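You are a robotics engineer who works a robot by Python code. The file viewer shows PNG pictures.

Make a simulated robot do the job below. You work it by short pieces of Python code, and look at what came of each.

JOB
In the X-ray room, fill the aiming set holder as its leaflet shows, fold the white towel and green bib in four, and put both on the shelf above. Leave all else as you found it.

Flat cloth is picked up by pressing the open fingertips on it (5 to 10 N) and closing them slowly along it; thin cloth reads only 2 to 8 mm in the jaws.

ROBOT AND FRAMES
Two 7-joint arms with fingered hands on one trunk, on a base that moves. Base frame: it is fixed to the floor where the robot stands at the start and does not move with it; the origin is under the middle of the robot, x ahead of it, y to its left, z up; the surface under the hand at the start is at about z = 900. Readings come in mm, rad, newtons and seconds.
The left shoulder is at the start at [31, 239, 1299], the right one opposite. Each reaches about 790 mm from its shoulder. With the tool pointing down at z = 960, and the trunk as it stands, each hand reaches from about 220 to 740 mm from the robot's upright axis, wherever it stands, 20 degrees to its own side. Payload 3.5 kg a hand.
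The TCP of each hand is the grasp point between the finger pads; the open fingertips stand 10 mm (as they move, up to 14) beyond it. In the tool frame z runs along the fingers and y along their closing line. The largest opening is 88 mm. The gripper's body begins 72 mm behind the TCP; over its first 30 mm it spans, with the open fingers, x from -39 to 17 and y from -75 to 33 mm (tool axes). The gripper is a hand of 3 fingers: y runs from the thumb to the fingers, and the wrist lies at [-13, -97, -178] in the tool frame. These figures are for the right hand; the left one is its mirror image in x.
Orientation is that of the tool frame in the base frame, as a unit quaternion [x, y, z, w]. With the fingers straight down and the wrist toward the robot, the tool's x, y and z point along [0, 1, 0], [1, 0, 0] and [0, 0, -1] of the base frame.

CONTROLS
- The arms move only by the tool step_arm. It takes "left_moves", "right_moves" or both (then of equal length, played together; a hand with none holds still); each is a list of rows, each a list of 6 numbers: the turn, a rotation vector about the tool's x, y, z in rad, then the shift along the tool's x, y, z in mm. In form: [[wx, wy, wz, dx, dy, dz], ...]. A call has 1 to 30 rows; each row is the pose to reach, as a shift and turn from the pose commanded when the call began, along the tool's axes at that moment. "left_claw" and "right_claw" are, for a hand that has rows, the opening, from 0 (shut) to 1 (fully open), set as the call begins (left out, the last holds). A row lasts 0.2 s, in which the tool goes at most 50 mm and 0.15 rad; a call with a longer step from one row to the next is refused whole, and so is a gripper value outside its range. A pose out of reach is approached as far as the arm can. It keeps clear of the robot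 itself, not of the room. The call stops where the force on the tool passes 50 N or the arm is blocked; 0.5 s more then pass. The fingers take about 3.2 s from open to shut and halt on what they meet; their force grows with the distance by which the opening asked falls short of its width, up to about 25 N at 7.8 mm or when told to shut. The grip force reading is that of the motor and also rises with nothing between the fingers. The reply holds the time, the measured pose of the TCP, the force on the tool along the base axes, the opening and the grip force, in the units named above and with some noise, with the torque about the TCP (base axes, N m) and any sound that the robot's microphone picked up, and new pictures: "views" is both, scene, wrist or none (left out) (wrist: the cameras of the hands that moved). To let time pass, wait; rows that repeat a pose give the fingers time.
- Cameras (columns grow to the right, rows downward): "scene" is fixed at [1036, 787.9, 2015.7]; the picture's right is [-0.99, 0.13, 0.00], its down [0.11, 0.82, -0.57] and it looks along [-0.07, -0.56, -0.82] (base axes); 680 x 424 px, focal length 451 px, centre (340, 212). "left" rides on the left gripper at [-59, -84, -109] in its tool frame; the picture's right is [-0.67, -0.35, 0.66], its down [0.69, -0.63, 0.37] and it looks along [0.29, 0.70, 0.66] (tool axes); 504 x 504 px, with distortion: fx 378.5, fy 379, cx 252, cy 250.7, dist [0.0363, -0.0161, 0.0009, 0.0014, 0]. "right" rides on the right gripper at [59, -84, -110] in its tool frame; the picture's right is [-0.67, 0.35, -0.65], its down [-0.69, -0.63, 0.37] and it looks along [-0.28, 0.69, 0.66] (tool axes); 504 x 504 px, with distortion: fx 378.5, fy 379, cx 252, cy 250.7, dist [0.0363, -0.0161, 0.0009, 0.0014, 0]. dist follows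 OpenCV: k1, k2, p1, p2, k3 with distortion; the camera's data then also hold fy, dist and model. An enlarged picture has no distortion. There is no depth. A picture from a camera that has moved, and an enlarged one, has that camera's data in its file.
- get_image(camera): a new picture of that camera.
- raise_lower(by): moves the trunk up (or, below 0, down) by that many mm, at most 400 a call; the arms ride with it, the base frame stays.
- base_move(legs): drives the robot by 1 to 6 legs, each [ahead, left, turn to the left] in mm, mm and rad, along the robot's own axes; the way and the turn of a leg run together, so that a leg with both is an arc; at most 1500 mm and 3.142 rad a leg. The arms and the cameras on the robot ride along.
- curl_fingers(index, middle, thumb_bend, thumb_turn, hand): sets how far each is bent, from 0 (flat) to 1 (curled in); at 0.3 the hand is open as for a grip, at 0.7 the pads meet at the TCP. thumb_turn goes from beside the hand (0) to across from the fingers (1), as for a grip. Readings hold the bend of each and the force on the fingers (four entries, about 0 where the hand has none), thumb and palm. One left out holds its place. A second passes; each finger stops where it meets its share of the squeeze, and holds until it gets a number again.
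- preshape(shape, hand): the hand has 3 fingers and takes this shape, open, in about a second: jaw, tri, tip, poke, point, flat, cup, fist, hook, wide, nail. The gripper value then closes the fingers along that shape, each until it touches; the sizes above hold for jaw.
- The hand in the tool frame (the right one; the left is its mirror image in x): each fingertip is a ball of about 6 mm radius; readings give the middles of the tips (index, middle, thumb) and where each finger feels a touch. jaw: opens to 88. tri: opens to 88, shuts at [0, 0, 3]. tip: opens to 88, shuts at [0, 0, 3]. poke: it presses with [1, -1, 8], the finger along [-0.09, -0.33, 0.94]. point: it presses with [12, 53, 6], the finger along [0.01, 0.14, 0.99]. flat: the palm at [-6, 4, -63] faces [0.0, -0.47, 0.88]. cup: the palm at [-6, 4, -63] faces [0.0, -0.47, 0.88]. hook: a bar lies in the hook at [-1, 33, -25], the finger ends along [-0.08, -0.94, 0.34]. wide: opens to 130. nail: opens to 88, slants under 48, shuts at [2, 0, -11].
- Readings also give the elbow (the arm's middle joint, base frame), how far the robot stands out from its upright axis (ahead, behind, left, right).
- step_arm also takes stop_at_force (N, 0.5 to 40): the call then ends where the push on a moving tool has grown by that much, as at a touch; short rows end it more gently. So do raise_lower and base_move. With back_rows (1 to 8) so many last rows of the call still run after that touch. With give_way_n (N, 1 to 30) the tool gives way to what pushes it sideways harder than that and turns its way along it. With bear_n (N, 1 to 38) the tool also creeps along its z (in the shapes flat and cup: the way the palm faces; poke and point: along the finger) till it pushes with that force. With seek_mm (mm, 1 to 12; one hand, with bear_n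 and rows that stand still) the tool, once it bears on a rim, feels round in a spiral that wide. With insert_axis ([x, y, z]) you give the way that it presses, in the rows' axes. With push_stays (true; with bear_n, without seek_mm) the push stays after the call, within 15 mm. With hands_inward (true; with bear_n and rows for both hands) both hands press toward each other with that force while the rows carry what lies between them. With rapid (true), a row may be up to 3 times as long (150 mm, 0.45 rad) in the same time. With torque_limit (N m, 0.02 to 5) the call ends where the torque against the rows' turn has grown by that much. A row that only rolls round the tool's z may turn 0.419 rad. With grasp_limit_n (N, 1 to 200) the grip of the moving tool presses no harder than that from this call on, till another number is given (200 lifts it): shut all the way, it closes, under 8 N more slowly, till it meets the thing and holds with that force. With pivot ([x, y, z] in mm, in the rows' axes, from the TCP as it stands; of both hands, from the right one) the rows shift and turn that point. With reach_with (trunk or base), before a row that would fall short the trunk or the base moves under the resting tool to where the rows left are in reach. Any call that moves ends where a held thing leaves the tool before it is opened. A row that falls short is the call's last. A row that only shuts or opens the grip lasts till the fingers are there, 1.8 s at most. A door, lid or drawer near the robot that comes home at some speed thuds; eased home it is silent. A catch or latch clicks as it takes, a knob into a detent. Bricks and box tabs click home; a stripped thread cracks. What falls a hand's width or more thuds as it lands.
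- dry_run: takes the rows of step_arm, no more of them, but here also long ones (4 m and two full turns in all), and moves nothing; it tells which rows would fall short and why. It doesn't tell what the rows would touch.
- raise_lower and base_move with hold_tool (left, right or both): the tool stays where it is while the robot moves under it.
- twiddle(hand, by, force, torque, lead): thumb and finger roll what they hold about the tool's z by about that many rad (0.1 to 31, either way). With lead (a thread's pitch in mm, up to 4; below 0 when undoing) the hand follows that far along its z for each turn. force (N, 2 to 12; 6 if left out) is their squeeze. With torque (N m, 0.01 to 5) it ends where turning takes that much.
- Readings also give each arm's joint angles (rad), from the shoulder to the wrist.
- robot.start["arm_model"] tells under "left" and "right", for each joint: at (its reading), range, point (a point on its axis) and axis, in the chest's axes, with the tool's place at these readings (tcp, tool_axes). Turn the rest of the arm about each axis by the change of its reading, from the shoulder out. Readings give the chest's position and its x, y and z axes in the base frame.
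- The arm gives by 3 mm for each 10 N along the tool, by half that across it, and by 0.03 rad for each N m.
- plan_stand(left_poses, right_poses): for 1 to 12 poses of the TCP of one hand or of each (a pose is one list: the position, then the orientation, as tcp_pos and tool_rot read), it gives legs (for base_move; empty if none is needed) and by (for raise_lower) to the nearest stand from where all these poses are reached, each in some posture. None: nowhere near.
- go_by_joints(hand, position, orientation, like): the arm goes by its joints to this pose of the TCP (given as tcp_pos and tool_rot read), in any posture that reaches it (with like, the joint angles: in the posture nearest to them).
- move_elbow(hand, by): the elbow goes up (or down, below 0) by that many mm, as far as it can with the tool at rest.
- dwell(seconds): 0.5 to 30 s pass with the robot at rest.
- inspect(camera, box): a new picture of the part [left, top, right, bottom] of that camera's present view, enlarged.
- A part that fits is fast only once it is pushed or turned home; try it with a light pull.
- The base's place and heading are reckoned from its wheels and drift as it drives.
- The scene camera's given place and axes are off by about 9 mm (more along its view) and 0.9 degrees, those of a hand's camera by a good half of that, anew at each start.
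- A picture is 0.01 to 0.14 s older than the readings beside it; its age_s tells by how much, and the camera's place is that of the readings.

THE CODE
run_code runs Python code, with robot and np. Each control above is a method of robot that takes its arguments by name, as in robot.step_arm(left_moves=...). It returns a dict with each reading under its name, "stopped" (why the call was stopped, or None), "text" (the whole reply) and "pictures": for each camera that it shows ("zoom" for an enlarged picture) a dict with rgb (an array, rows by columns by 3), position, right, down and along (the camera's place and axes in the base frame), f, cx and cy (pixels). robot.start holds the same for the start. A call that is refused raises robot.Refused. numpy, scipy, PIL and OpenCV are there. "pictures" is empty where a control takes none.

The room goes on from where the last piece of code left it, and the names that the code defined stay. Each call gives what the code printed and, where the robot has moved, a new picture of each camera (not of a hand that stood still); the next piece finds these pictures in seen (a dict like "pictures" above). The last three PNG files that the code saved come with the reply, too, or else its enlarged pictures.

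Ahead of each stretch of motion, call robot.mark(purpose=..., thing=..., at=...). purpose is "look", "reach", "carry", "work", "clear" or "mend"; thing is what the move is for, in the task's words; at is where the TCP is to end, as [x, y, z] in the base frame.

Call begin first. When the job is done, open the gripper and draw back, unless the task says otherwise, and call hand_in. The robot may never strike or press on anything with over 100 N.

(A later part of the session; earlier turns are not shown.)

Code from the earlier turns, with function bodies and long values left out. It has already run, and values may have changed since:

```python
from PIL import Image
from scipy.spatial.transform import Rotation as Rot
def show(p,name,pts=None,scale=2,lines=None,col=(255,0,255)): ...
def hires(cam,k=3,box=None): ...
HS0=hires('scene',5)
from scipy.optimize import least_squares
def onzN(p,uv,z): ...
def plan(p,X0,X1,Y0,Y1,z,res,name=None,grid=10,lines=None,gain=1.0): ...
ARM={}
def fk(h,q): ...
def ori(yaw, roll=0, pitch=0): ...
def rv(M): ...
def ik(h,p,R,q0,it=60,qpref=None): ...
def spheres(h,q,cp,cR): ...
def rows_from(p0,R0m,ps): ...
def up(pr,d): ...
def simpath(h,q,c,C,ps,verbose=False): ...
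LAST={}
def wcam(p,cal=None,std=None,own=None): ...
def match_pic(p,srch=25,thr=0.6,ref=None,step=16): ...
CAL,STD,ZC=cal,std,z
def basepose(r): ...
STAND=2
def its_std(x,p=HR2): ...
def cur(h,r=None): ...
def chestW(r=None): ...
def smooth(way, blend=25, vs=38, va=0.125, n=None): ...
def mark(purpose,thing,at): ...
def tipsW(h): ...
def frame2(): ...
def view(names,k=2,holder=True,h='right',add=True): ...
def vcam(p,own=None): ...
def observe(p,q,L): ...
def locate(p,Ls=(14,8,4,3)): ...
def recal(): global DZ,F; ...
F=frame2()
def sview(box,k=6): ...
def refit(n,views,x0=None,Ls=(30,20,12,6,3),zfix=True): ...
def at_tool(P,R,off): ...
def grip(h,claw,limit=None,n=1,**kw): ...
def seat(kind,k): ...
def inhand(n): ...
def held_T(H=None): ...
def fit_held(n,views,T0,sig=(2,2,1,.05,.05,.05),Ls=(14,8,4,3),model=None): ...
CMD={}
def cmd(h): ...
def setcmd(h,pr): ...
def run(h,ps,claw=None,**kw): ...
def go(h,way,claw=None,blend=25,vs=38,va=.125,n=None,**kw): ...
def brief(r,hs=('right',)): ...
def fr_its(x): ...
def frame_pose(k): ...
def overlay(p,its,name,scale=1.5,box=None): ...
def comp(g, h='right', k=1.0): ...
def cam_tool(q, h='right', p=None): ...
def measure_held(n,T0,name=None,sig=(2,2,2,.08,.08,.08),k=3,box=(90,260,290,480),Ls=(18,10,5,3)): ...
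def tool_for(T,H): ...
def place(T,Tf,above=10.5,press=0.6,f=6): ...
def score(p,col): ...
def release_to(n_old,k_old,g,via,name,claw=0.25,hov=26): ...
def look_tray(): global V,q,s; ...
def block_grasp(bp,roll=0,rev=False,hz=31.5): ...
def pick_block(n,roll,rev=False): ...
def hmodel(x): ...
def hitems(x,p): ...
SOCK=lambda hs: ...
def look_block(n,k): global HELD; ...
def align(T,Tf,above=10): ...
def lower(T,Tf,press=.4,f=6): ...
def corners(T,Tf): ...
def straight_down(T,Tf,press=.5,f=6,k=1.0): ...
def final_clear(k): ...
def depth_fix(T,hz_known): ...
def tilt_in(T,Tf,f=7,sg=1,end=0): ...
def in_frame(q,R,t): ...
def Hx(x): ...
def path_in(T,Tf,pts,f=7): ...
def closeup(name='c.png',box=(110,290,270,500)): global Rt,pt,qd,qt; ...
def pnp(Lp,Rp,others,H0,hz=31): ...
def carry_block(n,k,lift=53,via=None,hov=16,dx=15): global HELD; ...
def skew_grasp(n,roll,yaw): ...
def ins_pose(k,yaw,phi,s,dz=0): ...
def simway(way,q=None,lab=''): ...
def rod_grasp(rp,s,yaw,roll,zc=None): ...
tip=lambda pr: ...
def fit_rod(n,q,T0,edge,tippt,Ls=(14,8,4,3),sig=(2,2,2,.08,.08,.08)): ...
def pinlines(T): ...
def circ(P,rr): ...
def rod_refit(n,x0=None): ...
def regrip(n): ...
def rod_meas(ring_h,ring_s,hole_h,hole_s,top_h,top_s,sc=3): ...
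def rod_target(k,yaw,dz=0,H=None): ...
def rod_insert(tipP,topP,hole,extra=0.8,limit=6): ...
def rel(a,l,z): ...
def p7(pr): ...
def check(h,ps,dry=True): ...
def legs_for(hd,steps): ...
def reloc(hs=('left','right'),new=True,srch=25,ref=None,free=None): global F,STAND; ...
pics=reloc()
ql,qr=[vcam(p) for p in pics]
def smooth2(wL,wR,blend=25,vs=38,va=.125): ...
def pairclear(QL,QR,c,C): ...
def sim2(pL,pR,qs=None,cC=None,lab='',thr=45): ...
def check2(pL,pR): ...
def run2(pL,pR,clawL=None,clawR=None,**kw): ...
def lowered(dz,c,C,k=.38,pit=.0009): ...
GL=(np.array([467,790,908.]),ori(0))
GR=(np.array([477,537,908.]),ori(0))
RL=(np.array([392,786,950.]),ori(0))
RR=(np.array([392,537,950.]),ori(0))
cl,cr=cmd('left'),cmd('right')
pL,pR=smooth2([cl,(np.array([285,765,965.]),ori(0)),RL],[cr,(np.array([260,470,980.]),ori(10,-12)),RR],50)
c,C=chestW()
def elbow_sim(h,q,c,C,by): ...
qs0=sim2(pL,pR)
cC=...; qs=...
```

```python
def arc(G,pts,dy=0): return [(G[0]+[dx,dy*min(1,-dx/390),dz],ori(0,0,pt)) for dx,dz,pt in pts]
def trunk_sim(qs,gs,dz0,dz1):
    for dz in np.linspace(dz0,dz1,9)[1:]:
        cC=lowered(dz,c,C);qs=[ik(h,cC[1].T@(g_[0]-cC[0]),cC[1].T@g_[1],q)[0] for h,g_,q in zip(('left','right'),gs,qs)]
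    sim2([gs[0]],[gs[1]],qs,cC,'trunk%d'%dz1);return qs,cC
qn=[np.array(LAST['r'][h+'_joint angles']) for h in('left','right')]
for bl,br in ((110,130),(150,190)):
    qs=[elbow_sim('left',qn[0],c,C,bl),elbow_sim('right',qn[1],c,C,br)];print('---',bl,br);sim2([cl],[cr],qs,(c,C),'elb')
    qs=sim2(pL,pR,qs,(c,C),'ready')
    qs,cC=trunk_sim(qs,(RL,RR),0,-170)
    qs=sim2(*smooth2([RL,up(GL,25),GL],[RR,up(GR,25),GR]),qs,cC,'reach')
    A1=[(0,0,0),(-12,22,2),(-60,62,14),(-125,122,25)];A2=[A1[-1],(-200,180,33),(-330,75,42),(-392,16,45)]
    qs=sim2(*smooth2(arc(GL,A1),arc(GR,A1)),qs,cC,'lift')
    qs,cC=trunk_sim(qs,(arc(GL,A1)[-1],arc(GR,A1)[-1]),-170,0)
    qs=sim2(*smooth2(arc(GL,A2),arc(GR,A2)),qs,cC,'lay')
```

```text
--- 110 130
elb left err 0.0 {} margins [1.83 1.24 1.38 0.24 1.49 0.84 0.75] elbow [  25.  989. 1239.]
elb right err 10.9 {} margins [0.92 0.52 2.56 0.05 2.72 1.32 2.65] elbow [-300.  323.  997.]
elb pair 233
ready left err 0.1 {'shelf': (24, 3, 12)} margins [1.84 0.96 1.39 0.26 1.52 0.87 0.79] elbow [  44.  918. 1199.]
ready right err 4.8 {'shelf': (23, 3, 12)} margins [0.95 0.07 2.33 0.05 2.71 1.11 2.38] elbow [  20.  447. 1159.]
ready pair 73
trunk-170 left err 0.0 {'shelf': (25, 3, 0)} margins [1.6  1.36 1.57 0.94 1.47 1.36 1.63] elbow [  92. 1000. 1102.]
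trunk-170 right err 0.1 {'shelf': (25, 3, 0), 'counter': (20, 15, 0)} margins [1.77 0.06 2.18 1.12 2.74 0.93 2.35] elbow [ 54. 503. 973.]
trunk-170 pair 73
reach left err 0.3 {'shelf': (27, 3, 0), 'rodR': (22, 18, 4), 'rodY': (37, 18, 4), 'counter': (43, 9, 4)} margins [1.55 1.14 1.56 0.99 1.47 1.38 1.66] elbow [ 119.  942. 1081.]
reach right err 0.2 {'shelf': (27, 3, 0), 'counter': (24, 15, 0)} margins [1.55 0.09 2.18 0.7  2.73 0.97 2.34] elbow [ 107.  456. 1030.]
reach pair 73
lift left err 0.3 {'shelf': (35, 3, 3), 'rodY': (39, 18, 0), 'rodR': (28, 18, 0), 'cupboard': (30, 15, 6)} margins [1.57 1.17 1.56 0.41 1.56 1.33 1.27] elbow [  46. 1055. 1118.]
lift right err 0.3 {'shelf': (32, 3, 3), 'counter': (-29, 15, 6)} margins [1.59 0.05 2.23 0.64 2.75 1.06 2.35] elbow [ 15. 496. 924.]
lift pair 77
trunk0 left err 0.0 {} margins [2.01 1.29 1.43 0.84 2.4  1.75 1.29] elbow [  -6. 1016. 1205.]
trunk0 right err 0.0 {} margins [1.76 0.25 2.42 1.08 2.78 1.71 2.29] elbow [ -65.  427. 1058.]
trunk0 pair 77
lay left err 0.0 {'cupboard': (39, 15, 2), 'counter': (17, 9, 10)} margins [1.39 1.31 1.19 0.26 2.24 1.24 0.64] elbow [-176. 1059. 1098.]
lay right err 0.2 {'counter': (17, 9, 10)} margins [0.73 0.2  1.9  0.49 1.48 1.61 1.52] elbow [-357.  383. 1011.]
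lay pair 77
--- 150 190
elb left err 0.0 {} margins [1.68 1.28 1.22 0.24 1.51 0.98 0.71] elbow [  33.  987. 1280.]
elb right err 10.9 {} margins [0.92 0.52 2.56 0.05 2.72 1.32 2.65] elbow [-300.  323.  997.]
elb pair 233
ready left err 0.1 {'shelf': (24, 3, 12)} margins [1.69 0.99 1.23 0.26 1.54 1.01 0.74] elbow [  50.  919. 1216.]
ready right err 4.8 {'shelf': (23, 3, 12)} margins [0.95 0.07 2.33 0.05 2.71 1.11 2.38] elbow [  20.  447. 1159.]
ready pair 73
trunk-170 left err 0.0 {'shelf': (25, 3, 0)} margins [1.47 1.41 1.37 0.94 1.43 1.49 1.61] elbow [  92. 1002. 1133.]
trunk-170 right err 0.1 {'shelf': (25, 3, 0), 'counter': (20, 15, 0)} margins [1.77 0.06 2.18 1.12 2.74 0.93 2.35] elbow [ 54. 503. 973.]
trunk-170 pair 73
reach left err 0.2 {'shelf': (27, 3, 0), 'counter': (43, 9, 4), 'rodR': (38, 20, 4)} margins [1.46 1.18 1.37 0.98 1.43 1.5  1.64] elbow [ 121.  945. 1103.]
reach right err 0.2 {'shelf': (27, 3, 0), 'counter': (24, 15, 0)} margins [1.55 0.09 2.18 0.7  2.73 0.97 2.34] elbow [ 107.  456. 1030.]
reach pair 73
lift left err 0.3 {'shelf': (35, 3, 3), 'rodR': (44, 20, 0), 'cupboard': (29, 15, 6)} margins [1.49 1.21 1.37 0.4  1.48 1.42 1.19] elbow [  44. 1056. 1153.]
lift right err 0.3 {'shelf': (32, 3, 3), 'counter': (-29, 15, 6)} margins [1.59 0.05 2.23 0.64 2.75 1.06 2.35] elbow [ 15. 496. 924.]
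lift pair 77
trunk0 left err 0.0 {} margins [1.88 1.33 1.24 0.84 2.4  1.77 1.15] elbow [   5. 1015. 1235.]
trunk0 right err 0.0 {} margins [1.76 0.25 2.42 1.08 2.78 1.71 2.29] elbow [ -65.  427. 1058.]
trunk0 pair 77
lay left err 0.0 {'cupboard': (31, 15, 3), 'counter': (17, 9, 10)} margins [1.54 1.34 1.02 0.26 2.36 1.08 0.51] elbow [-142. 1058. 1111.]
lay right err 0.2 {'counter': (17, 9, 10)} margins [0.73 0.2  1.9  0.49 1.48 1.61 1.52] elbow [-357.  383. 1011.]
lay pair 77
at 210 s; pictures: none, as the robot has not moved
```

```python
for h in ARM: ARM[h]['rng'][3,1]=2.565
for bl,br in ((160,130),(160,200)):
    qs=[elbow_sim('left',qn[0],c,C,bl),elbow_sim('right',qn[1],c,C,br)];print('---',bl,br);sim2([cl],[cr],qs,(c,C),'elb')
    qs=sim2(pL,pR,qs,(c,C),'ready')
    qs,cC=trunk_sim(qs,(RL,RR),0,-160)
    qs=sim2(*smooth2([RL,up(GL,25),GL],[RR,up(GR,25),GR]),qs,cC,'reach')
    qs=sim2(*smooth2(arc(GL,A1),arc(GR,A1)),qs,cC,'lift')
    qs,cC=trunk_sim(qs,(arc(GL,A1)[-1],arc(GR,A1)[-1]),-160,0)
    qs=sim2(*smooth2(arc(GL,A2),arc(GR,A2)),qs,cC,'lay')
```

```text
--- 160 130
elb left err 0.0 {} margins [1.64 1.29 1.18 0.29 1.52 1.02 0.7 ] elbow [  35.  986. 1290.]
elb right err 0.0 {} margins [1.07 1.37 2.15 0.06 2.44 0.99 2.34] elbow [-249.  116. 1112.]
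elb pair 235
ready left err 0.1 {'shelf': (24, 3, 12)} margins [1.65 0.99 1.18 0.31 1.54 1.05 0.73] elbow [  51.  919. 1221.]
ready right err 0.1 {'shelf': (23, 3, 12)} margins [1.11 0.45 2.11 0.08 2.24 0.8  2.07] elbow [  34.  410. 1167.]
ready pair 73
trunk-160 left err 0.0 {'shelf': (25, 3, 0)} margins [1.46 1.41 1.31 1.01 1.44 1.54 1.61] elbow [  90.  999. 1146.]
trunk-160 right err 0.0 {'shelf': (25, 3, 0), 'counter': (24, 15, 0)} margins [1.83 0.48 2.37 1.2  2.13 0.83 1.86] elbow [ 86. 397. 977.]
trunk-160 pair 73
reach left err 0.2 {'shelf': (27, 3, 0), 'counter': (43, 9, 4), 'rodR': (44, 20, 4)} margins [1.45 1.16 1.31 1.02 1.43 1.56 1.65] elbow [ 119.  939. 1114.]
reach right err 0.2 {'shelf': (27, 3, 0), 'counter': (31, 15, 0)} margins [1.56 0.5  2.26 0.64 2.14 0.89 1.88] elbow [ 118.  411. 1051.]
reach pair 73
lift left err 0.3 {'shelf': (35, 3, 3), 'cupboard': (31, 15, 6)} margins [1.48 1.2  1.31 0.47 1.47 1.46 1.17] elbow [  41. 1054. 1167.]
lift right err 0.4 {'shelf': (32, 3, 3), 'counter': (-11, 15, 6)} margins [1.6  0.54 2.24 0.7  2.22 0.88 1.8 ] elbow [ 63. 372. 942.]
lift pair 77
trunk0 left err 0.0 {} margins [1.85 1.34 1.19 0.89 2.4  1.78 1.11] elbow [   8. 1014. 1243.]
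trunk0 right err 0.0 {} margins [1.92 0.65 1.94 1.12 2.65 1.56 1.73] elbow [ -15.  331. 1092.]
trunk0 pair 77
lay left err 0.0 {'cupboard': (30, 15, 3), 'counter': (17, 9, 10)} margins [1.57 1.34 0.98 0.31 2.39 1.04 0.47] elbow [-134. 1057. 1114.]
lay right err 0.0 {'counter': (17, 9, 10)} margins [1.2  0.65 1.44 0.52 2.03 1.33 1.11] elbow [-228.  264. 1007.]
lay pair 77
--- 160 200
elb left err 0.0 {} margins [1.64 1.29 1.18 0.29 1.52 1.02 0.7 ] elbow [  35.  986. 1290.]
elb right err 0.0 {} margins [1.07 1.37 2.15 0.06 2.44 0.99 2.34] elbow [-249.  116. 1112.]
elb pair 235
ready left err 0.1 {'shelf': (24, 3, 12)} margins [1.65 0.99 1.18 0.31 1.54 1.05 0.73] elbow [  51.  919. 1221.]
ready right err 0.1 {'shelf': (23, 3, 12)} margins [1.11 0.45 2.11 0.08 2.24 0.8  2.07] elbow [  34.  410. 1167.]
ready pair 73
trunk-160 left err 0.0 {'shelf': (25, 3, 0)} margins [1.46 1.41 1.31 1.01 1.44 1.54 1.61] elbow [  90.  999. 1146.]
trunk-160 right err 0.0 {'shelf': (25, 3, 0), 'counter': (24, 15, 0)} margins [1.83 0.48 2.37 1.2  2.13 0.83 1.86] elbow [ 86. 397. 977.]
trunk-160 pair 73
reach left err 0.2 {'shelf': (27, 3, 0), 'counter': (43, 9, 4), 'rodR': (44, 20, 4)} margins [1.45 1.16 1.31 1.02 1.43 1.56 1.65] elbow [ 119.  939. 1114.]
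reach right err 0.2 {'shelf': (27, 3, 0), 'counter': (31, 15, 0)} margins [1.56 0.5  2.26 0.64 2.14 0.89 1.88] elbow [ 118.  411. 1051.]
reach pair 73
lift left err 0.3 {'shelf': (35, 3, 3), 'cupboard': (31, 15, 6)} margins [1.48 1.2  1.31 0.47 1.47 1.46 1.17] elbow [  41. 1054. 1167.]
lift right err 0.4 {'shelf': (32, 3, 3), 'counter': (-11, 15, 6)} margins [1.6  0.54 2.24 0.7  2.22 0.88 1.8 ] elbow [ 63. 372. 942.]
lift pair 77
trunk0 left err 0.0 {} margins [1.85 1.34 1.19 0.89 2.4  1.78 1.11] elbow [   8. 1014. 1243.]
trunk0 right err 0.0 {} margins [1.92 0.65 1.94 1.12 2.65 1.56 1.73] elbow [ -15.  331. 1092.]
trunk0 pair 77
lay left err 0.0 {'cupboard': (30, 15, 3), 'counter': (17, 9, 10)} margins [1.57 1.34 0.98 0.31 2.39 1.04 0.47] elbow [-134. 1057. 1114.]
lay right err 0.0 {'counter': (17, 9, 10)} margins [1.2  0.65 1.44 0.52 2.03 1.33 1.11] elbow [-228.  264. 1007.]
lay pair 77
at 210 s; pictures: none, as the robot has not moved
```

```python
def swivel(h,q,c,C):
    P=c+fk(h,q)[2]@C.T;a=P[5]-P[1];a/=np.linalg.norm(a);e=P[3]-P[1];e-=a*(e@a);d=np.array([0,0,-1.]);d-=a*(d@a);d/=np.linalg.norm(d)
    o=np.cross(a,d)*(1 if h=='left' else -1);return round(np.degrees(np.arctan2(e@o,e@d))),round(np.linalg.norm(e))
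print(swivel('left',qn[0],c,C),swivel('right',qn[1],c,C))
for w in [(np.array([260,470,980.]),ori(10,-12)),(np.array([260,400,980.]),ori(10,0)),(np.array([230,380,990.]),ori(25,10)),(np.array([200,420,1000.]),ori(0,15))]:
    ps=smooth([cr,w,RR],50);q,e,w_,Q=simpath('right',qn[1],c,C,ps);print([swivel('right',q,c,C)[0] for q in Q])
for sw in (130,):
    q=qn[1].copy();q[3]=2.49
    for by in (60,120,180,240):
        q1=elbow_sim('right',q,c,C,by);print(by,swivel('right',q1,c,C),q1.round(2),spheres('right',q1,c,C)[15,:3])
        q2,e,w_,Q=simpath('right',q1,c,C,pR);print('    ',swivel('right',q2,c,C))
```

```text
(56, 253) (39, 269)
[36, 28, 22, 17, 13, 10, 8, 6, 5, 6, 7, 9, 13, 14]
[37, 30, 24, 20, 16, 13, 10, 8, 7, 6, 7, 8, 9, 12, 14]
[37, 32, 28, 24, 20, 17, 15, 13, 10, 8, 7, 7, 8, 9, 12, 14]
[37, 30, 24, 19, 14, 9, 6, 2, -1, -4, -5, -5, -3, -1, 2, 6, 11, 13]
60 (61, 269) [-0.1  0.9 -0.4  2.5  0.4 -1.9  0.6] [-255.1  121.2 1105. ]
     (31, 58)
120 (78, 269) [ 0.1  1.2 -0.6  2.5  0.5 -1.9  0.9] [-214.4   86.  1164.6]
     (44, 58)
180 (89, 270) [ 0.3  1.3 -0.9  2.5  0.6 -2.   1.1] [-184.1   75.  1204.7]
     (53, 59)
240 (89, 270) [ 0.3  1.3 -0.9  2.5  0.6 -2.   1.1] [-184.1   75.  1204.7]
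     (53, 59)
at 210 s; pictures: none, as the robot has not moved
```

```python
RL=(np.array([385,786,950.]),ori(0));RR=(np.array([380,535,950.]),ori(0))
pL,pR=smooth2([cl,(np.array([280,765,968.]),ori(0)),RL],[cr,(np.array([255,440,985.]),ori(12,-8)),RR],50)
if check2(pL,pR)>18:
    mark('reach','white towel',GR[0])
    r=run2(pL,pR,0.47,0.47)
    c,C=chestW();print(c,C)
    for h in('left','right'): print(h,swivel(h,np.array(r[h+'_joint angles']),c,C))
```

```text
left err 0.1 {'shelf': (24, 3, 12)} margins [1.85 0.89 1.78 0.32 1.52 0.49 0.93] elbow [  27.  913. 1160.]
 right err 0.2 {'shelf': (24, 3, 12)} margins [0.99 0.36 2.35 0.08 2.35 0.89 2.22] elbow [  15.  420. 1138.]
 pair 75
dry: ['every row is in reach']
left t 213.6 W [382.4 787.7 952.5] F [ 0.5 -0.3 -1. ] w 41.1 g 0.2 elb [  23.  921. 1159.] ff [0.0, 0.0, 0.1, 0.0, 0.0, 0.0]
right t 213.6 W [377.8 536.  951.1] F [ 1.2 -2.4 -0.4] w 39.4 g 0.1 elb [  23.  388. 1145.] ff [0.1, 0.0, 0.1, 0.0, 0.0, 0.0]
   left err [-2.6  1.7  2.5] [-0.1 -0.2 -0.1] q [0.95, 0.5, -0.77, 1.02, 0.92, -1.15, 0.96]
   right err [-2.2  1.   1.1] [-0.2 -0.3  0.1] q [1.0, 0.11, -0.52, 0.81, 0.56, -1.24, 0.98]
[-285.   601.  1293.9] [[ 1.  0.  0.]
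 [-0.  1.  0.]
 [-0. -0.  1.]]
left (60, 118)
right (36, 89)
at 214 s; pictures: scene, right, left
```

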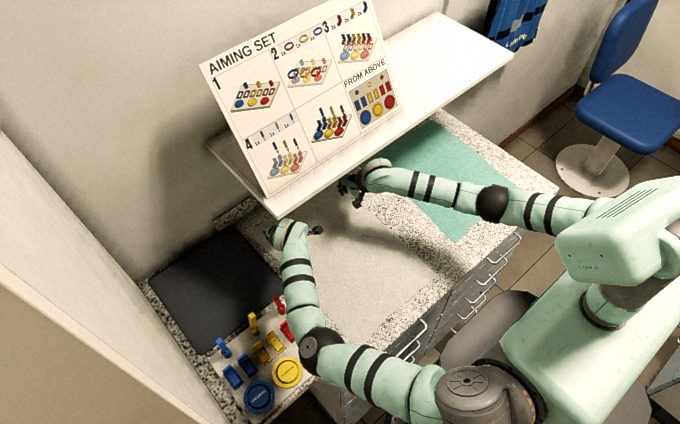

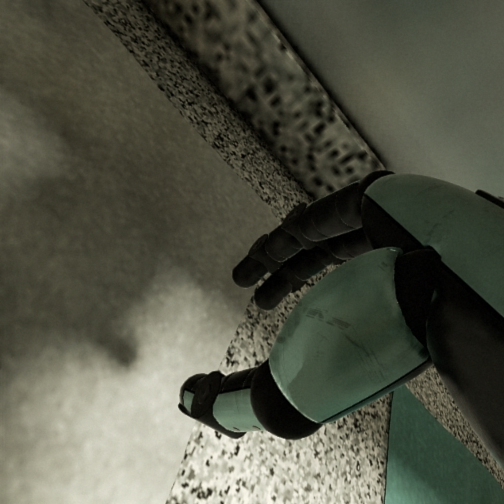

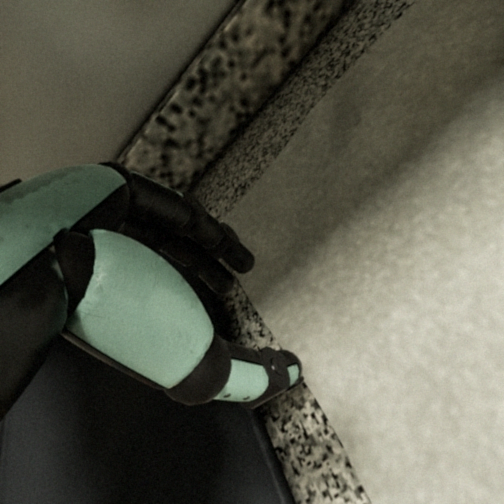

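```python
qn=[np.array(LAST['r'][h+'_joint angles']) for h in('left','right')];cl,cr=cur('left'),cur('right')
qs=[elbow_sim('left',qn[0],c,C,75),elbow_sim('right',qn[1],c,C,70)];sim2([cl],[cr],qs,(c,C),'elb');ok=sim2.m
print([swivel(h,q,c,C) for h,q in zip(('left','right'),qs)])
qs,cC=trunk_sim(qs,(cl,cr),0,-150)
qs=sim2(*smooth2([cl,up(GL,25),GL],[cr,up(GR,25),GR]),qs,cC,'reach');ok=min(ok,sim2.m)
qs=sim2(*smooth2(arc(GL,A1),arc(GR,A1)),qs,cC,'lift')
if ok>15:
    r=robot.move_elbow(hand='left',by=75);brief(r,('left',))
    r=robot.move_elbow(hand='right',by=70);brief(r,('right',))
    print([swivel(h,np.array(r[h+'_joint angles']),c,C) for h in('left','right')])
    r=robot.raise_lower(by=-150,hold_tool='both');brief(r,('left','right'));CMD.clear()
    c1,C1=chestW();print(c1-c,np.degrees(rv(C1@C.T)))
    print([swivel(h,np.array(r[h+'_joint angles']),c1,C1) for h in('left','right')],r['stands out'])
```

```text
elb left err 0.1 {'shelf': (23, 3, 0)} margins [1.73 1.04 1.11 0.97 1.66 2.01 1.83] elbow [  51.  932. 1232.]
elb right err 0.1 {'shelf': (25, 3, 0)} margins [1.69 0.71 1.2  0.77 1.74 1.87 1.72] elbow [  58.  363. 1214.]
elb pair 76
[(99, 119), (89, 91)]
trunk-150 left err 0.0 {'shelf': (23, 3, 0)} margins [1.42 1.42 1.21 0.98 1.46 1.61 1.58] elbow [  85. 1003. 1167.]
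trunk-150 right err 0.0 {'shelf': (25, 3, 0)} margins [1.41 1.07 1.32 1.11 1.51 1.36 1.38] elbow [ 121.  285. 1137.]
trunk-150 pair 76
reach left err 0.3 {'shelf': (25, 3, 0), 'counter': (43, 9, 4)} margins [1.43 1.14 1.21 0.97 1.41 1.63 1.61] elbow [ 118.  934. 1128.]
reach right err 0.2 {'shelf': (26, 3, 0), 'counter': (43, 9, 4)} margins [1.38 0.72 1.32 0.59 1.51 1.39 1.43] elbow [ 129.  387. 1113.]
reach pair 76
lift left err 0.3 {'shelf': (35, 3, 3), 'cupboard': (33, 15, 6)} margins [1.44 1.18 1.2  0.48 1.45 1.5  1.12] elbow [  41. 1052. 1186.]
lift right err 0.3 {'shelf': (32, 3, 3)} margins [1.38 0.77 1.28 0.68 1.55 1.19 0.98] elbow [ 109.  248. 1160.]
lift pair 77
left t 214.7 W [383.1 786.7 952.5] F [ 0.5  0.5 -1.2] w 41.1 g 0.2 elb [  49.  933. 1234.] ff [0.0, 0.0, 0.0, 0.0, 0.0, 0.0]
right t 216.2 W [378.4 536.1 951.5] F [-0.7 -1.9  0.1] w 39.4 g 0.2 elb [  58.  359. 1217.] ff [0.1, 0.1, 0.0, 0.0, 0.0, 0.0]
[(99, 119), (90, 91)]
left t 219.1 W [382.2 787.3 953.7] F [ 1.1  0.5 -0.9] w 41.1 g 0.0 elb [  70.  993. 1169.] ff [0.1, 0.0, 0.0, 0.0, 0.0, 0.0]
right t 219.1 W [377.6 536.2 952.8] F [ 1.5 -0.6 -1.4] w 39.4 g 0.0 elb [ 103.  294. 1143.] ff [0.0, 0.0, 0.0, 0.1, 0.1, 0.0]
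[  38.5   -0.3 -152.2] [ 0.1  7.3 -0. ]
[(98, 179), (90, 162)] [700.0, 260.0, 470.0, 370.0]
at 219 s; pictures: scene
```

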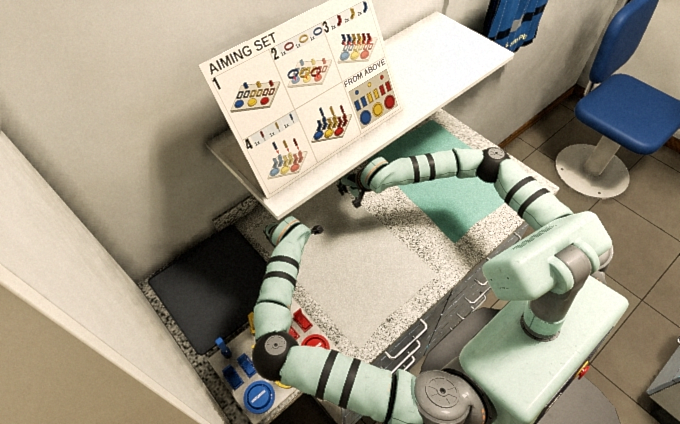

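```python
CH={0:(c.copy(),C.copy()),-150:(c1.copy(),C1.copy())}
cl,cr=cur('left'),cur('right')
for dx in (0,-8,-16):
    GR_=(GR[0]+[dx,0,0],ori(0))
    print(check2(*smooth2([cl,up(GL,25),up(GL,-2)],[cr,up(GR_,25),up(GR_,-2)])))
for yw in (10,20):
    GR_=(GR[0],ori(yw));print(yw,check2(*smooth2([cl,up(GL,25),up(GL,-2)],[cr,up(GR_,25),up(GR_,-2)])))
def hview(h,k=2,box=None):
    p=hires(h,k,box);p['stand']=STAND;return vcam(p)
ql,qr=hview('left'),hview('right')
plan(ql,380,570,640,860,902,0.25,'a.png',grid=20,gain=1.6)
plan(qr,380,570,460,680,902,0.25,'b.png',grid=20,gain=1.6)
```

```text
left err 0.1 {'shelf': (24, 3, 0), 'counter': (41, 9, 4)} margins [1.41 1.06 1.2  0.8  1.36 1.66 1.68] elbow [ 107.  910. 1124.]
 right err 5.6 {'shelf': (25, 3, 0), 'counter': (40, 9, 4)} margins [1.3  0.53 1.3  0.13 1.42 1.44 1.5 ] elbow [ 104.  435. 1117.]
 pair 75
dry: ['right hand would fall short: row 4, 5 (row 4: the arm is stretched; short by 4.0 mm and 0.0 rad; the last pose is in reach with the trunk moved by -150.0 mm; with reach_with the robot looks for a place from which the rows are in reach)']
-1
 left err 0.1 {'shelf': (24, 3, 0), 'counter': (41, 9, 4)} margins [1.41 1.06 1.2  0.8  1.36 1.66 1.68] elbow [ 107.  910. 1124.]
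 right err 0.4 {'shelf': (25, 3, 0), 'counter': (41, 9, 4)} margins [1.35 0.63 1.3  0.38 1.48 1.44 1.5 ] elbow [ 108.  416. 1115.]
 pair 75
dry: ['every row is in reach']
24
 left err 0.1 {'shelf': (24, 3, 0), 'counter': (41, 9, 4)} margins [1.41 1.06 1.2  0.8  1.36 1.66 1.68] elbow [ 107.  910. 1124.]
 right err 0.3 {'shelf': (25, 3, 0), 'counter': (41, 9, 4)} margins [1.37 0.7  1.3  0.55 1.49 1.44 1.5 ] elbow [ 110.  392. 1113.]
 pair 75
dry: ['every row is in reach']
24
 left err 0.1 {'shelf': (24, 3, 0), 'counter': (41, 9, 4)} margins [1.41 1.06 1.2  0.8  1.36 1.66 1.68] elbow [ 107.  910. 1124.]
 right err 4.4 {'shelf': (25, 3, 0), 'counter': (40, 9, 4)} margins [1.32 0.56 1.31 0.16 1.34 1.46 1.53] elbow [ 105.  430. 1116.]
 pair 77
dry: ['right hand would fall short: row 4, 5 (row 4: the arm is stretched; short by 3.0 mm and 0.0 rad; the last pose is in reach with the trunk moved by -100.0 mm; with reach_with the robot looks for a place from which the rows are in reach)']
10 -1
 left err 0.1 {'shelf': (24, 3, 0), 'counter': (41, 9, 4)} margins [1.41 1.06 1.2  0.8  1.36 1.66 1.68] elbow [ 107.  910. 1124.]
 right err 9.5 {'shelf': (25, 3, 0), 'counter': (38, 9, 4)} margins [1.35 0.63 1.31 0.26 1.23 1.47 1.55] elbow [ 108.  409. 1113.]
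 pair 79
dry: ['right hand would fall short: row 4, 5 (row 4: the arm is stretched; short by 6.0 mm and 0.017 rad; the last pose is in reach with the trunk moved by -150.0 mm; with reach_with the robot looks for a place from which the rows are in reach)']
20 -1
at 219 s; pictures: scene, a.png, b.png
```

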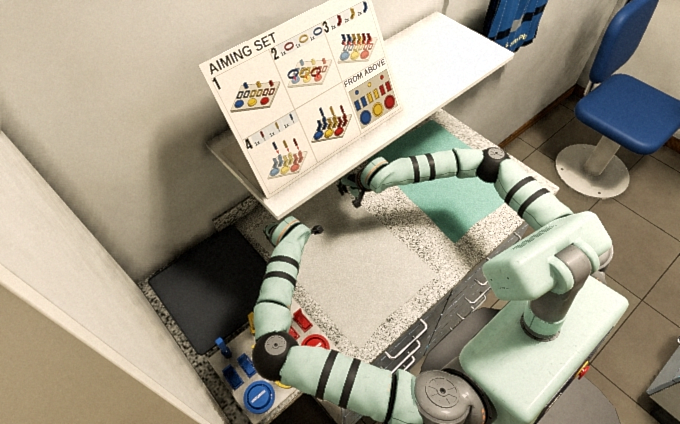

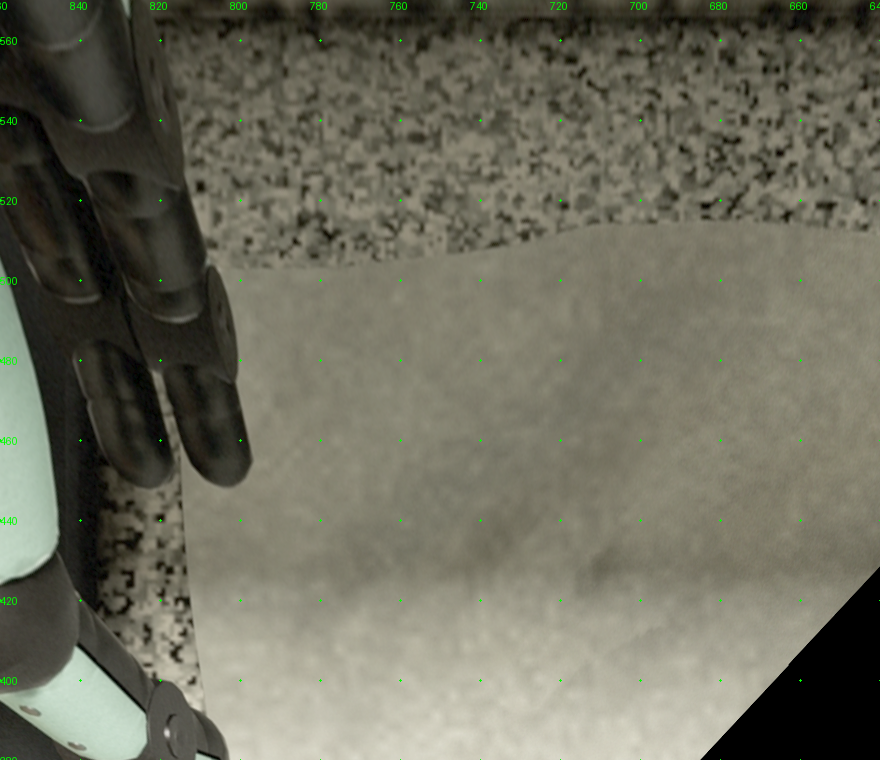

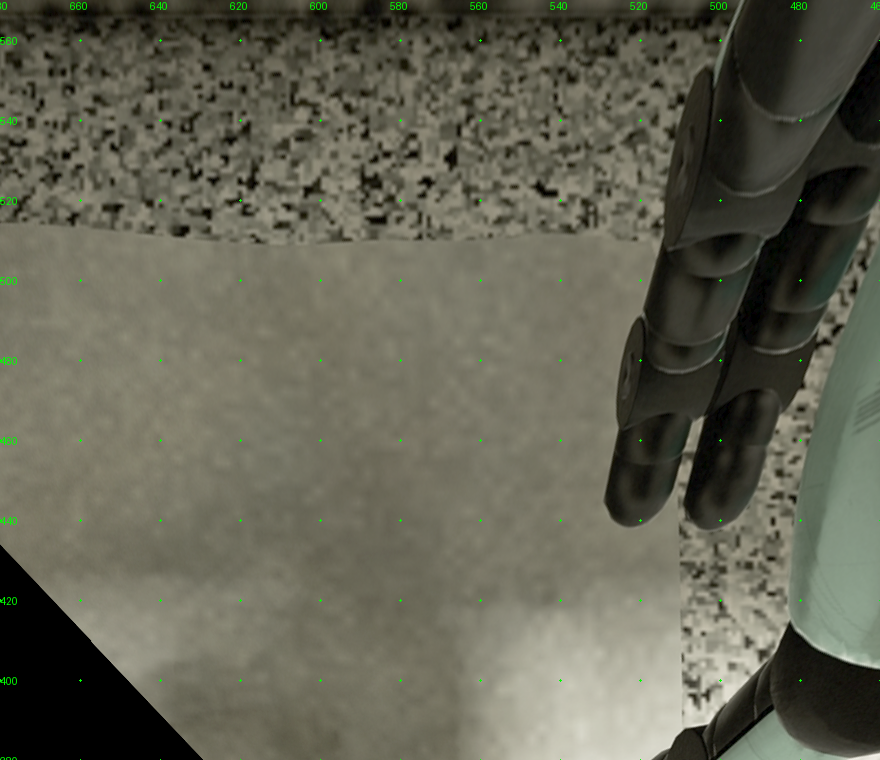

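```python
r=robot.raise_lower(by=-45,hold_tool='both');brief(r,('left','right'));CMD.clear()
c2,C2=chestW();CH[-195]=(c2,C2);print(c2-c,np.degrees(rv(C2@C.T)))
GL=(np.array([468.,792,913.]),ori(0));GR=(np.array([475.,535,913.]),ori(0))
cl,cr=cur('left'),cur('right')
pL,pR=smooth2([cl,(GL[0]+[-10,0,25],GL[1]),up(GL,3)],[cr,(GR[0]+[-10,0,25],GR[1]),up(GR,3)],15,25)
if check2(pL,pR)>15:
    r=run2(pL,pR);print(tipsW('left'),tipsW('right'))
    if not r['stopped']:
        z=[[0,0,0,0,0,0]]
        r=robot.step_arm(left_moves=z*5,right_moves=z*5,bear_n=7);brief(r,('left','right'));CMD.clear();print(tipsW('left'),tipsW('right'))
```

```text
left t 220.5 W [382.  787.5 954.1] F [ 0.9  0.2 -1.5] w 41.1 g 0.0 elb [  78. 1005. 1143.] ff [0.0, 0.0, 0.0, 0.0, 0.0, 0.0]
right t 220.5 W [377.6 535.9 953.1] F [ 0.9 -0.4 -1. ] w 39.4 g 0.1 elb [ 119.  283. 1118.] ff [0.0, 0.0, 0.1, 0.1, 0.0, 0.1]
[  56.9   -0.4 -201.5] [ 0.1 10.8 -0. ]
 left err 0.3 {'shelf': (23, 3, 0)} margins [1.28 1.21 1.23 1.01 1.31 1.53 1.63] elbow [ 118.  940. 1106.]
 right err 0.3 {'shelf': (23, 3, 0)} margins [1.25 0.82 1.35 0.7  1.38 1.3  1.42] elbow [ 133.  372. 1090.]
 pair 76
dry: ['every row is in reach']
left t 222.3 W [468.7 792.  914.6] F [ 0.4  0.4 -0.7] w 41.1 g 0.0 elb [ 115.  941. 1106.] ff [0.0, 0.1, 0.1, 0.0, 0.0, 0.0]
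right t 222.3 W [475.7 534.9 915. ] F [ 0.5 -2.9 -0.6] w 39.4 g 0.0 elb [ 131.  369. 1091.] ff [0.0, 0.1, 0.0, 0.1, 0.0, 0.1]
   left err [ 0.7 -0.  -1.4] [ 0.1  0.1 -0.1] q [1.64, 0.81, -1.3, 1.06, 1.53, -1.19, 1.05]
   right err [ 0.7 -0.1 -1. ] [-0.3 -0.   0. ] q [1.7, 0.42, -1.17, 0.75, 1.4, -1.3, 1.12]
[[496.  787.6 911.4]
 [496.2 800.7 911.9]
 [441.  792.1 912.7]] [[502.4 539.5 912.5]
 [501.6 526.3 911.3]
 [449.1 534.7 912.1]]
left t 223.7 W [468.  791.7 910. ] F [ 1.6 -0.3  8.3] w 41.7 g 0.0 elb [ 115.  941. 1102.] ff [0.0, 0.0, 0.1, 0.1, 0.1, 0.0]
right t 223.7 W [475.  535.  910.3] F [ 1.3 -2.8  7.7] w 41.7 g 0.1 elb [ 131.  370. 1088.] ff [0.0, 0.0, 0.1, 0.1, 0.1, 0.1]
[[495.3 787.4 907. ]
 [495.4 800.5 907.4]
 [440.3 791.9 907.9]] [[501.7 539.6 908. ]
 [501.4 525.6 907.4]
 [447.9 534.7 908.4]]
at 224 s; pictures: scene, right, left
```

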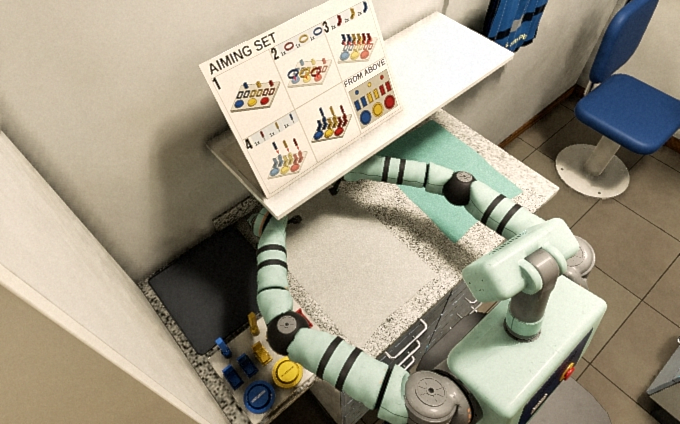

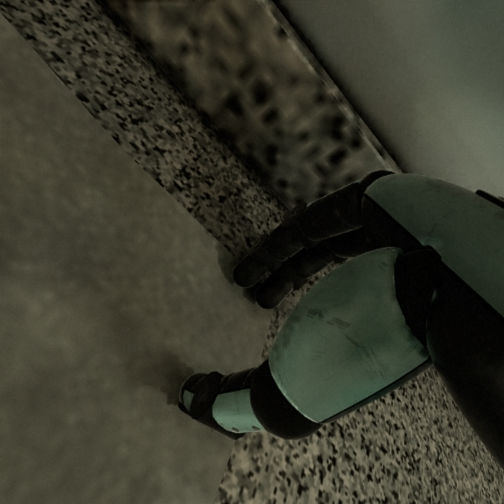

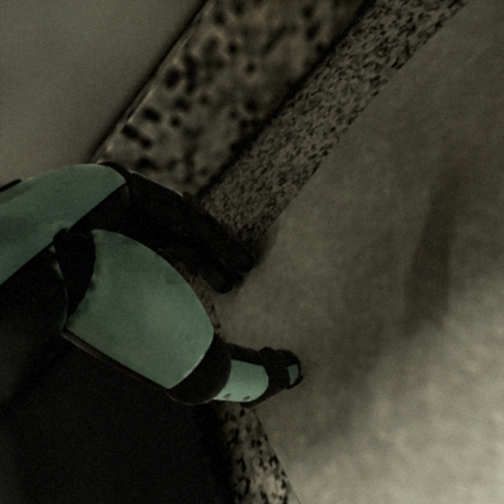

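```python
mark('work','white towel',GR[0])
r=robot.step_arm(left_moves=z*9,right_moves=z*9,left_claw=0.,right_claw=0.,bear_n=7,grasp_limit_n=200);brief(r,('left','right'));CMD.clear();print(tipsW('left'),tipsW('right'))
def hshow(h,name,box=None,k=2,gam=.5,scale=1):
    p=hires(h,k,box);im=Image.fromarray((255*(p['rgb']/255.)**gam).astype(np.uint8))
    if scale!=1: im=im.resize((int(im.width*scale),int(im.height*scale)),Image.LANCZOS)
    im.save(name);p['stand']=STAND;return vcam(p)
ql=hshow('left','a.png',[130,200,430,480],3);qr=hshow('right','b.png',[80,200,380,480],3)
```

```text
left t 227.9 W [468.2 791.3 910.9] F [ 0.6 -2.2  8.5] w 0.0 g 24.9 elb [ 115.  940. 1102.] ff [0.0, 0.1, 0.1, 0.0, 0.0, 0.0]
right t 227.9 W [475.3 535.3 911. ] F [-1.  -1.6  6.7] w 0.0 g 25.4 elb [ 130.  372. 1088.] ff [0.0, 0.0, 0.0, 0.0, 0.0, 0.1]
[[469.9 785.6 906.7]
 [466.8 800.1 907.8]
 [460.8 790.5 907.3]] [[477.1 540.8 908.1]
 [476.3 526.7 908.2]
 [469.  534.2 907.5]]
at 228 s; pictures: scene, right, left, a.png, b.png
```

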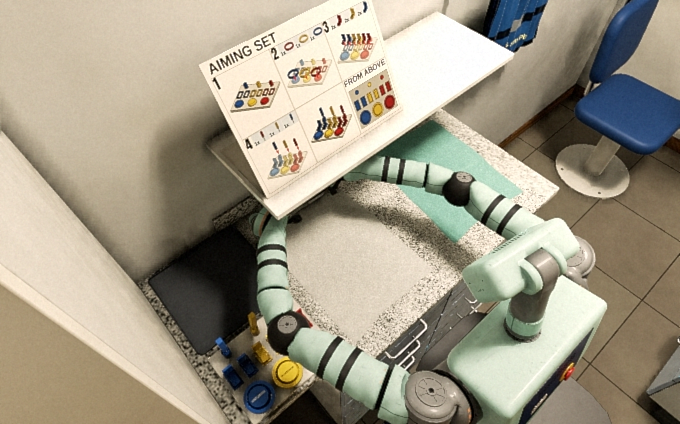

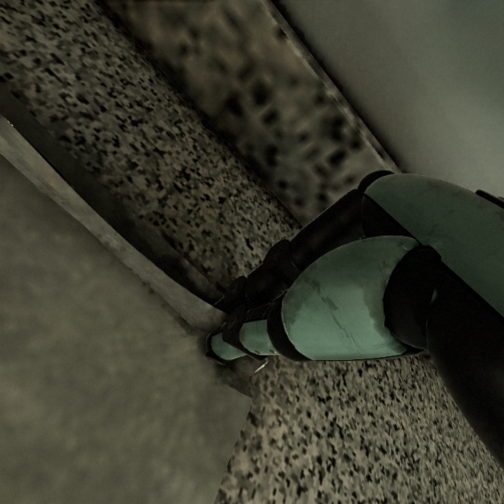

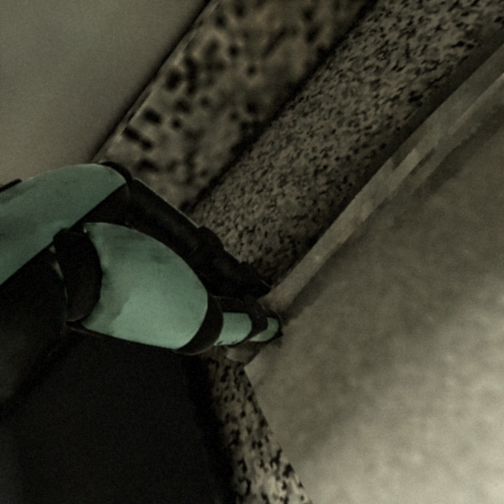

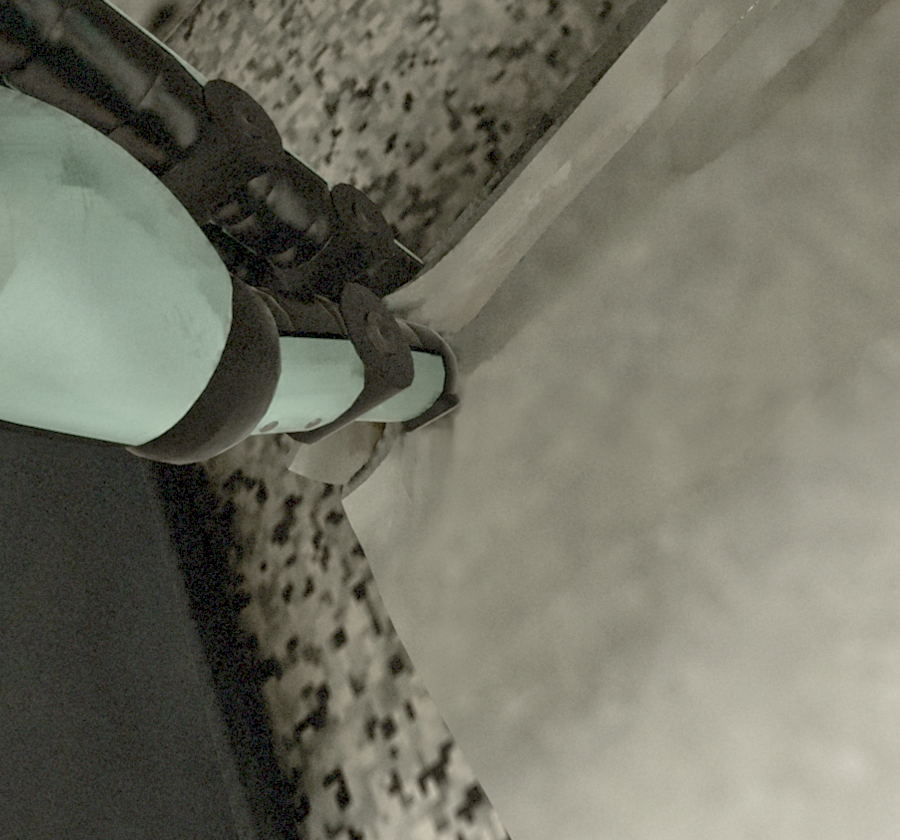

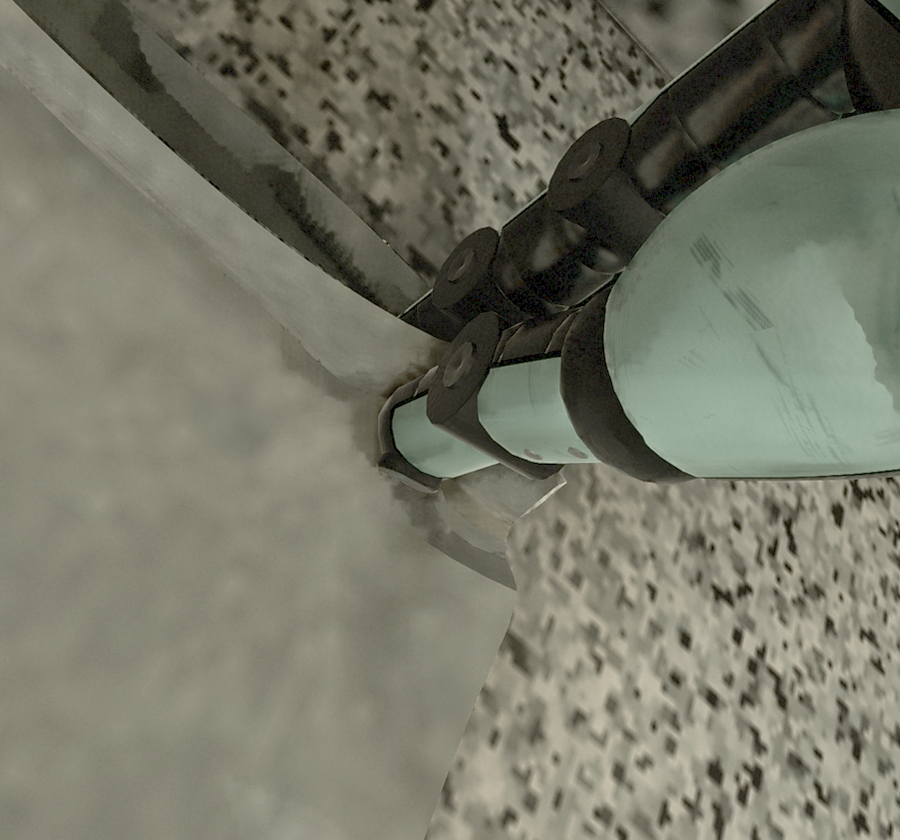

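```python
cl,cr=cur('left'),cur('right');GL=(cl[0].copy(),ori(0));GR=(cr[0].copy(),ori(0))
A1=[(0,0,0),(-10,22,2),(-58,64,14),(-115,118,24)]
pL,pR=smooth2(arc(GL,A1),arc(GR,A1),20,20)
m=check2(pL,pR);print(len(pL))
if m>15:
    r=run2(pL,pR)
    s=sview([230,120,560,400],3);show(s,'a.png',scale=1.2)
```

```text
left err 0.1 {'shelf': (29, 3, 5), 'rodR': (44, 20, 0), 'cupboard': (37, 15, 9)} margins [1.3  1.21 1.26 0.56 1.35 1.5  1.25] elbow [  40. 1048. 1156.]
 right err 0.1 {'shelf': (27, 3, 5)} margins [1.24 0.82 1.35 0.72 1.48 1.19 1.08] elbow [ 107.  251. 1134.]
 pair 80
dry: ['every row is in reach']
10
left t 230.5 W [ 354.7  791.8 1025. ] F [ 1.5 -2.  -0.9] w 0.0 g 24.9 elb [  38. 1048. 1156.] ff [0.1, 0.1, 0.0, 0.0, 0.0, 0.0]
right t 230.5 W [ 360.5  534.4 1025.2] F [ 1.3 -1.1 -0.5] w 0.0 g 25.2 elb [ 106.  249. 1132.] ff [0.1, 0.0, 0.0, 0.1, 0.0, 0.0]
   left err [ 1.5  0.5 -3.9] [-0.3  0.6 -0. ] q [1.66, 1.28, -1.25, 2.01, 1.12, -1.37, 1.75]
   right err [ 0.2 -0.9 -3.8] [ 0.  -0.  -0.2] q [1.71, 0.85, -1.19, 1.84, 1.14, -1.7, 1.94]
at 231 s; pictures: scene, right, left, a.png
```

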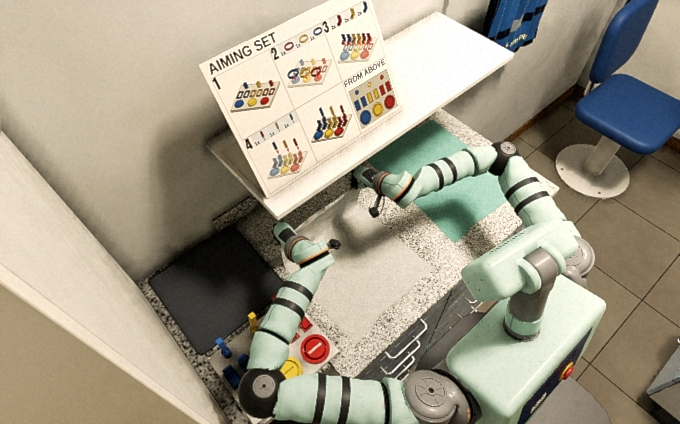

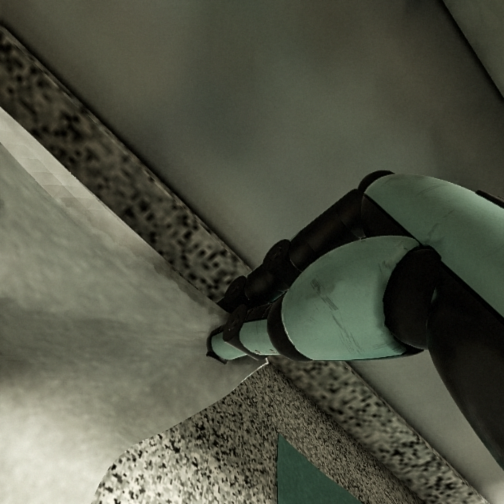

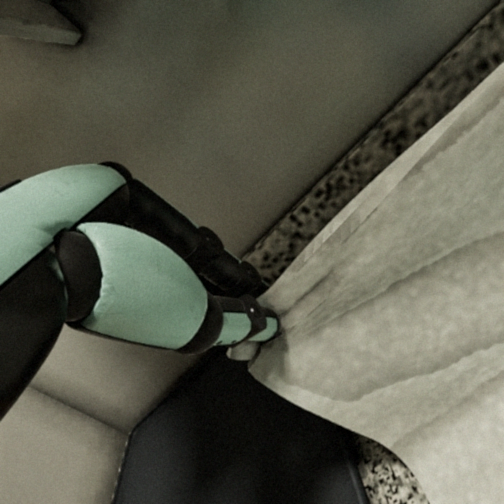

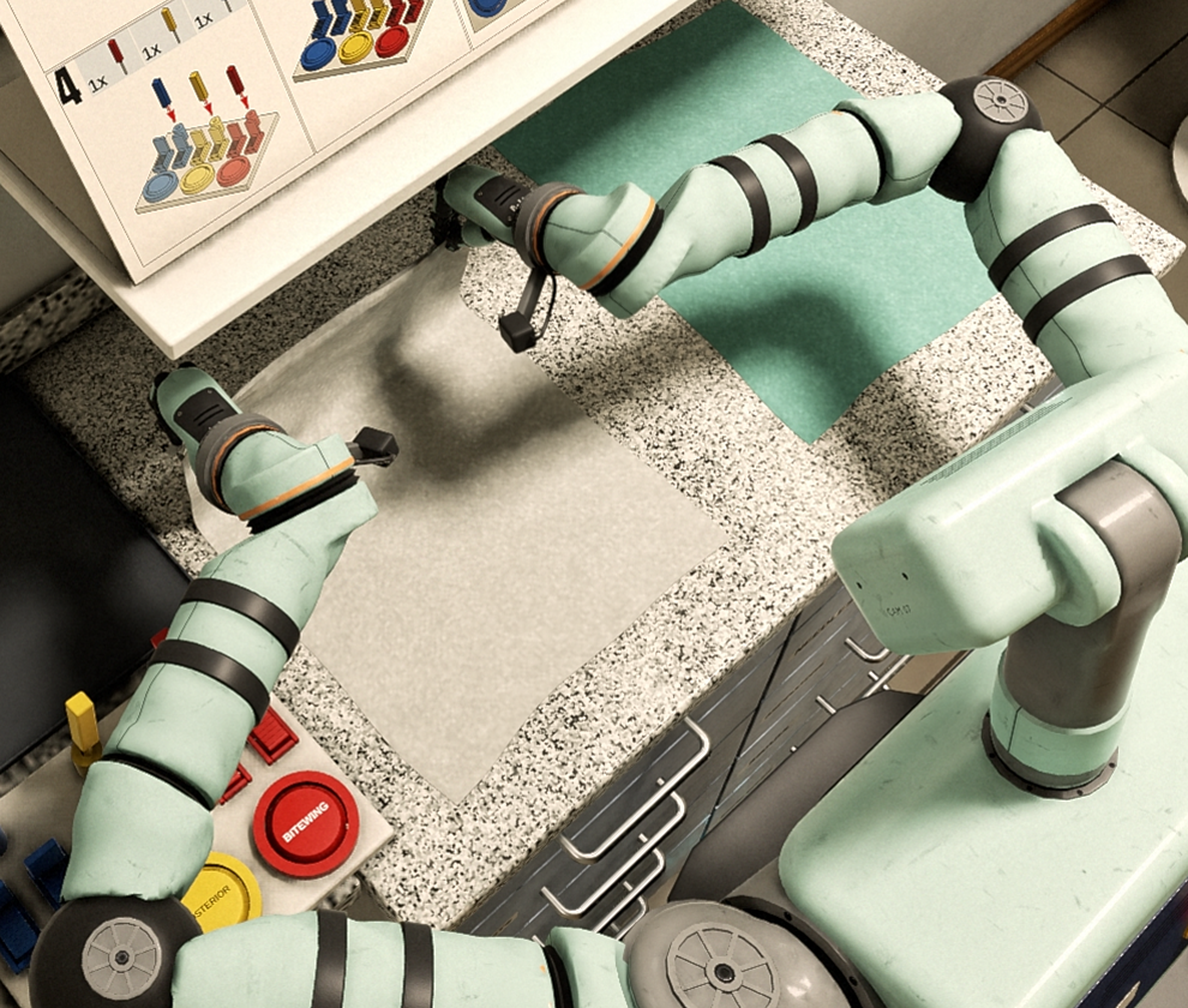

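```python
r=robot.raise_lower(by=195,hold_tool='both');brief(r,('left','right'));CMD.clear()
c3,C3=chestW();print(c3-c,np.degrees(rv(C3@C.T)))
s=sview([230,120,560,400],4);plan(s,0,420,440,880,902,0.4,'a.png',grid=20)
ql=hshow('left','b.png',None,2)
```

```text
left t 234.3 W [ 354.1  791.7 1024.4] F [ 0.3 -1.7 -0.2] w 0.0 g 25.1 elb [  15. 1007. 1254.] ff [0.0, 0.0, 0.0, 0.0, 0.0, 0.0]
right t 234.3 W [ 359.8  534.4 1023.9] F [1.  0.2 1.9] w 0.0 g 24.8 elb [  52.  288. 1237.] ff [0.0, 0.1, 0.0, 0.0, 0.0, 0.1]
[-0.5  0.1  0.6] [-0. -0. -0.]
at 234 s; pictures: scene, a.png, b.png
```

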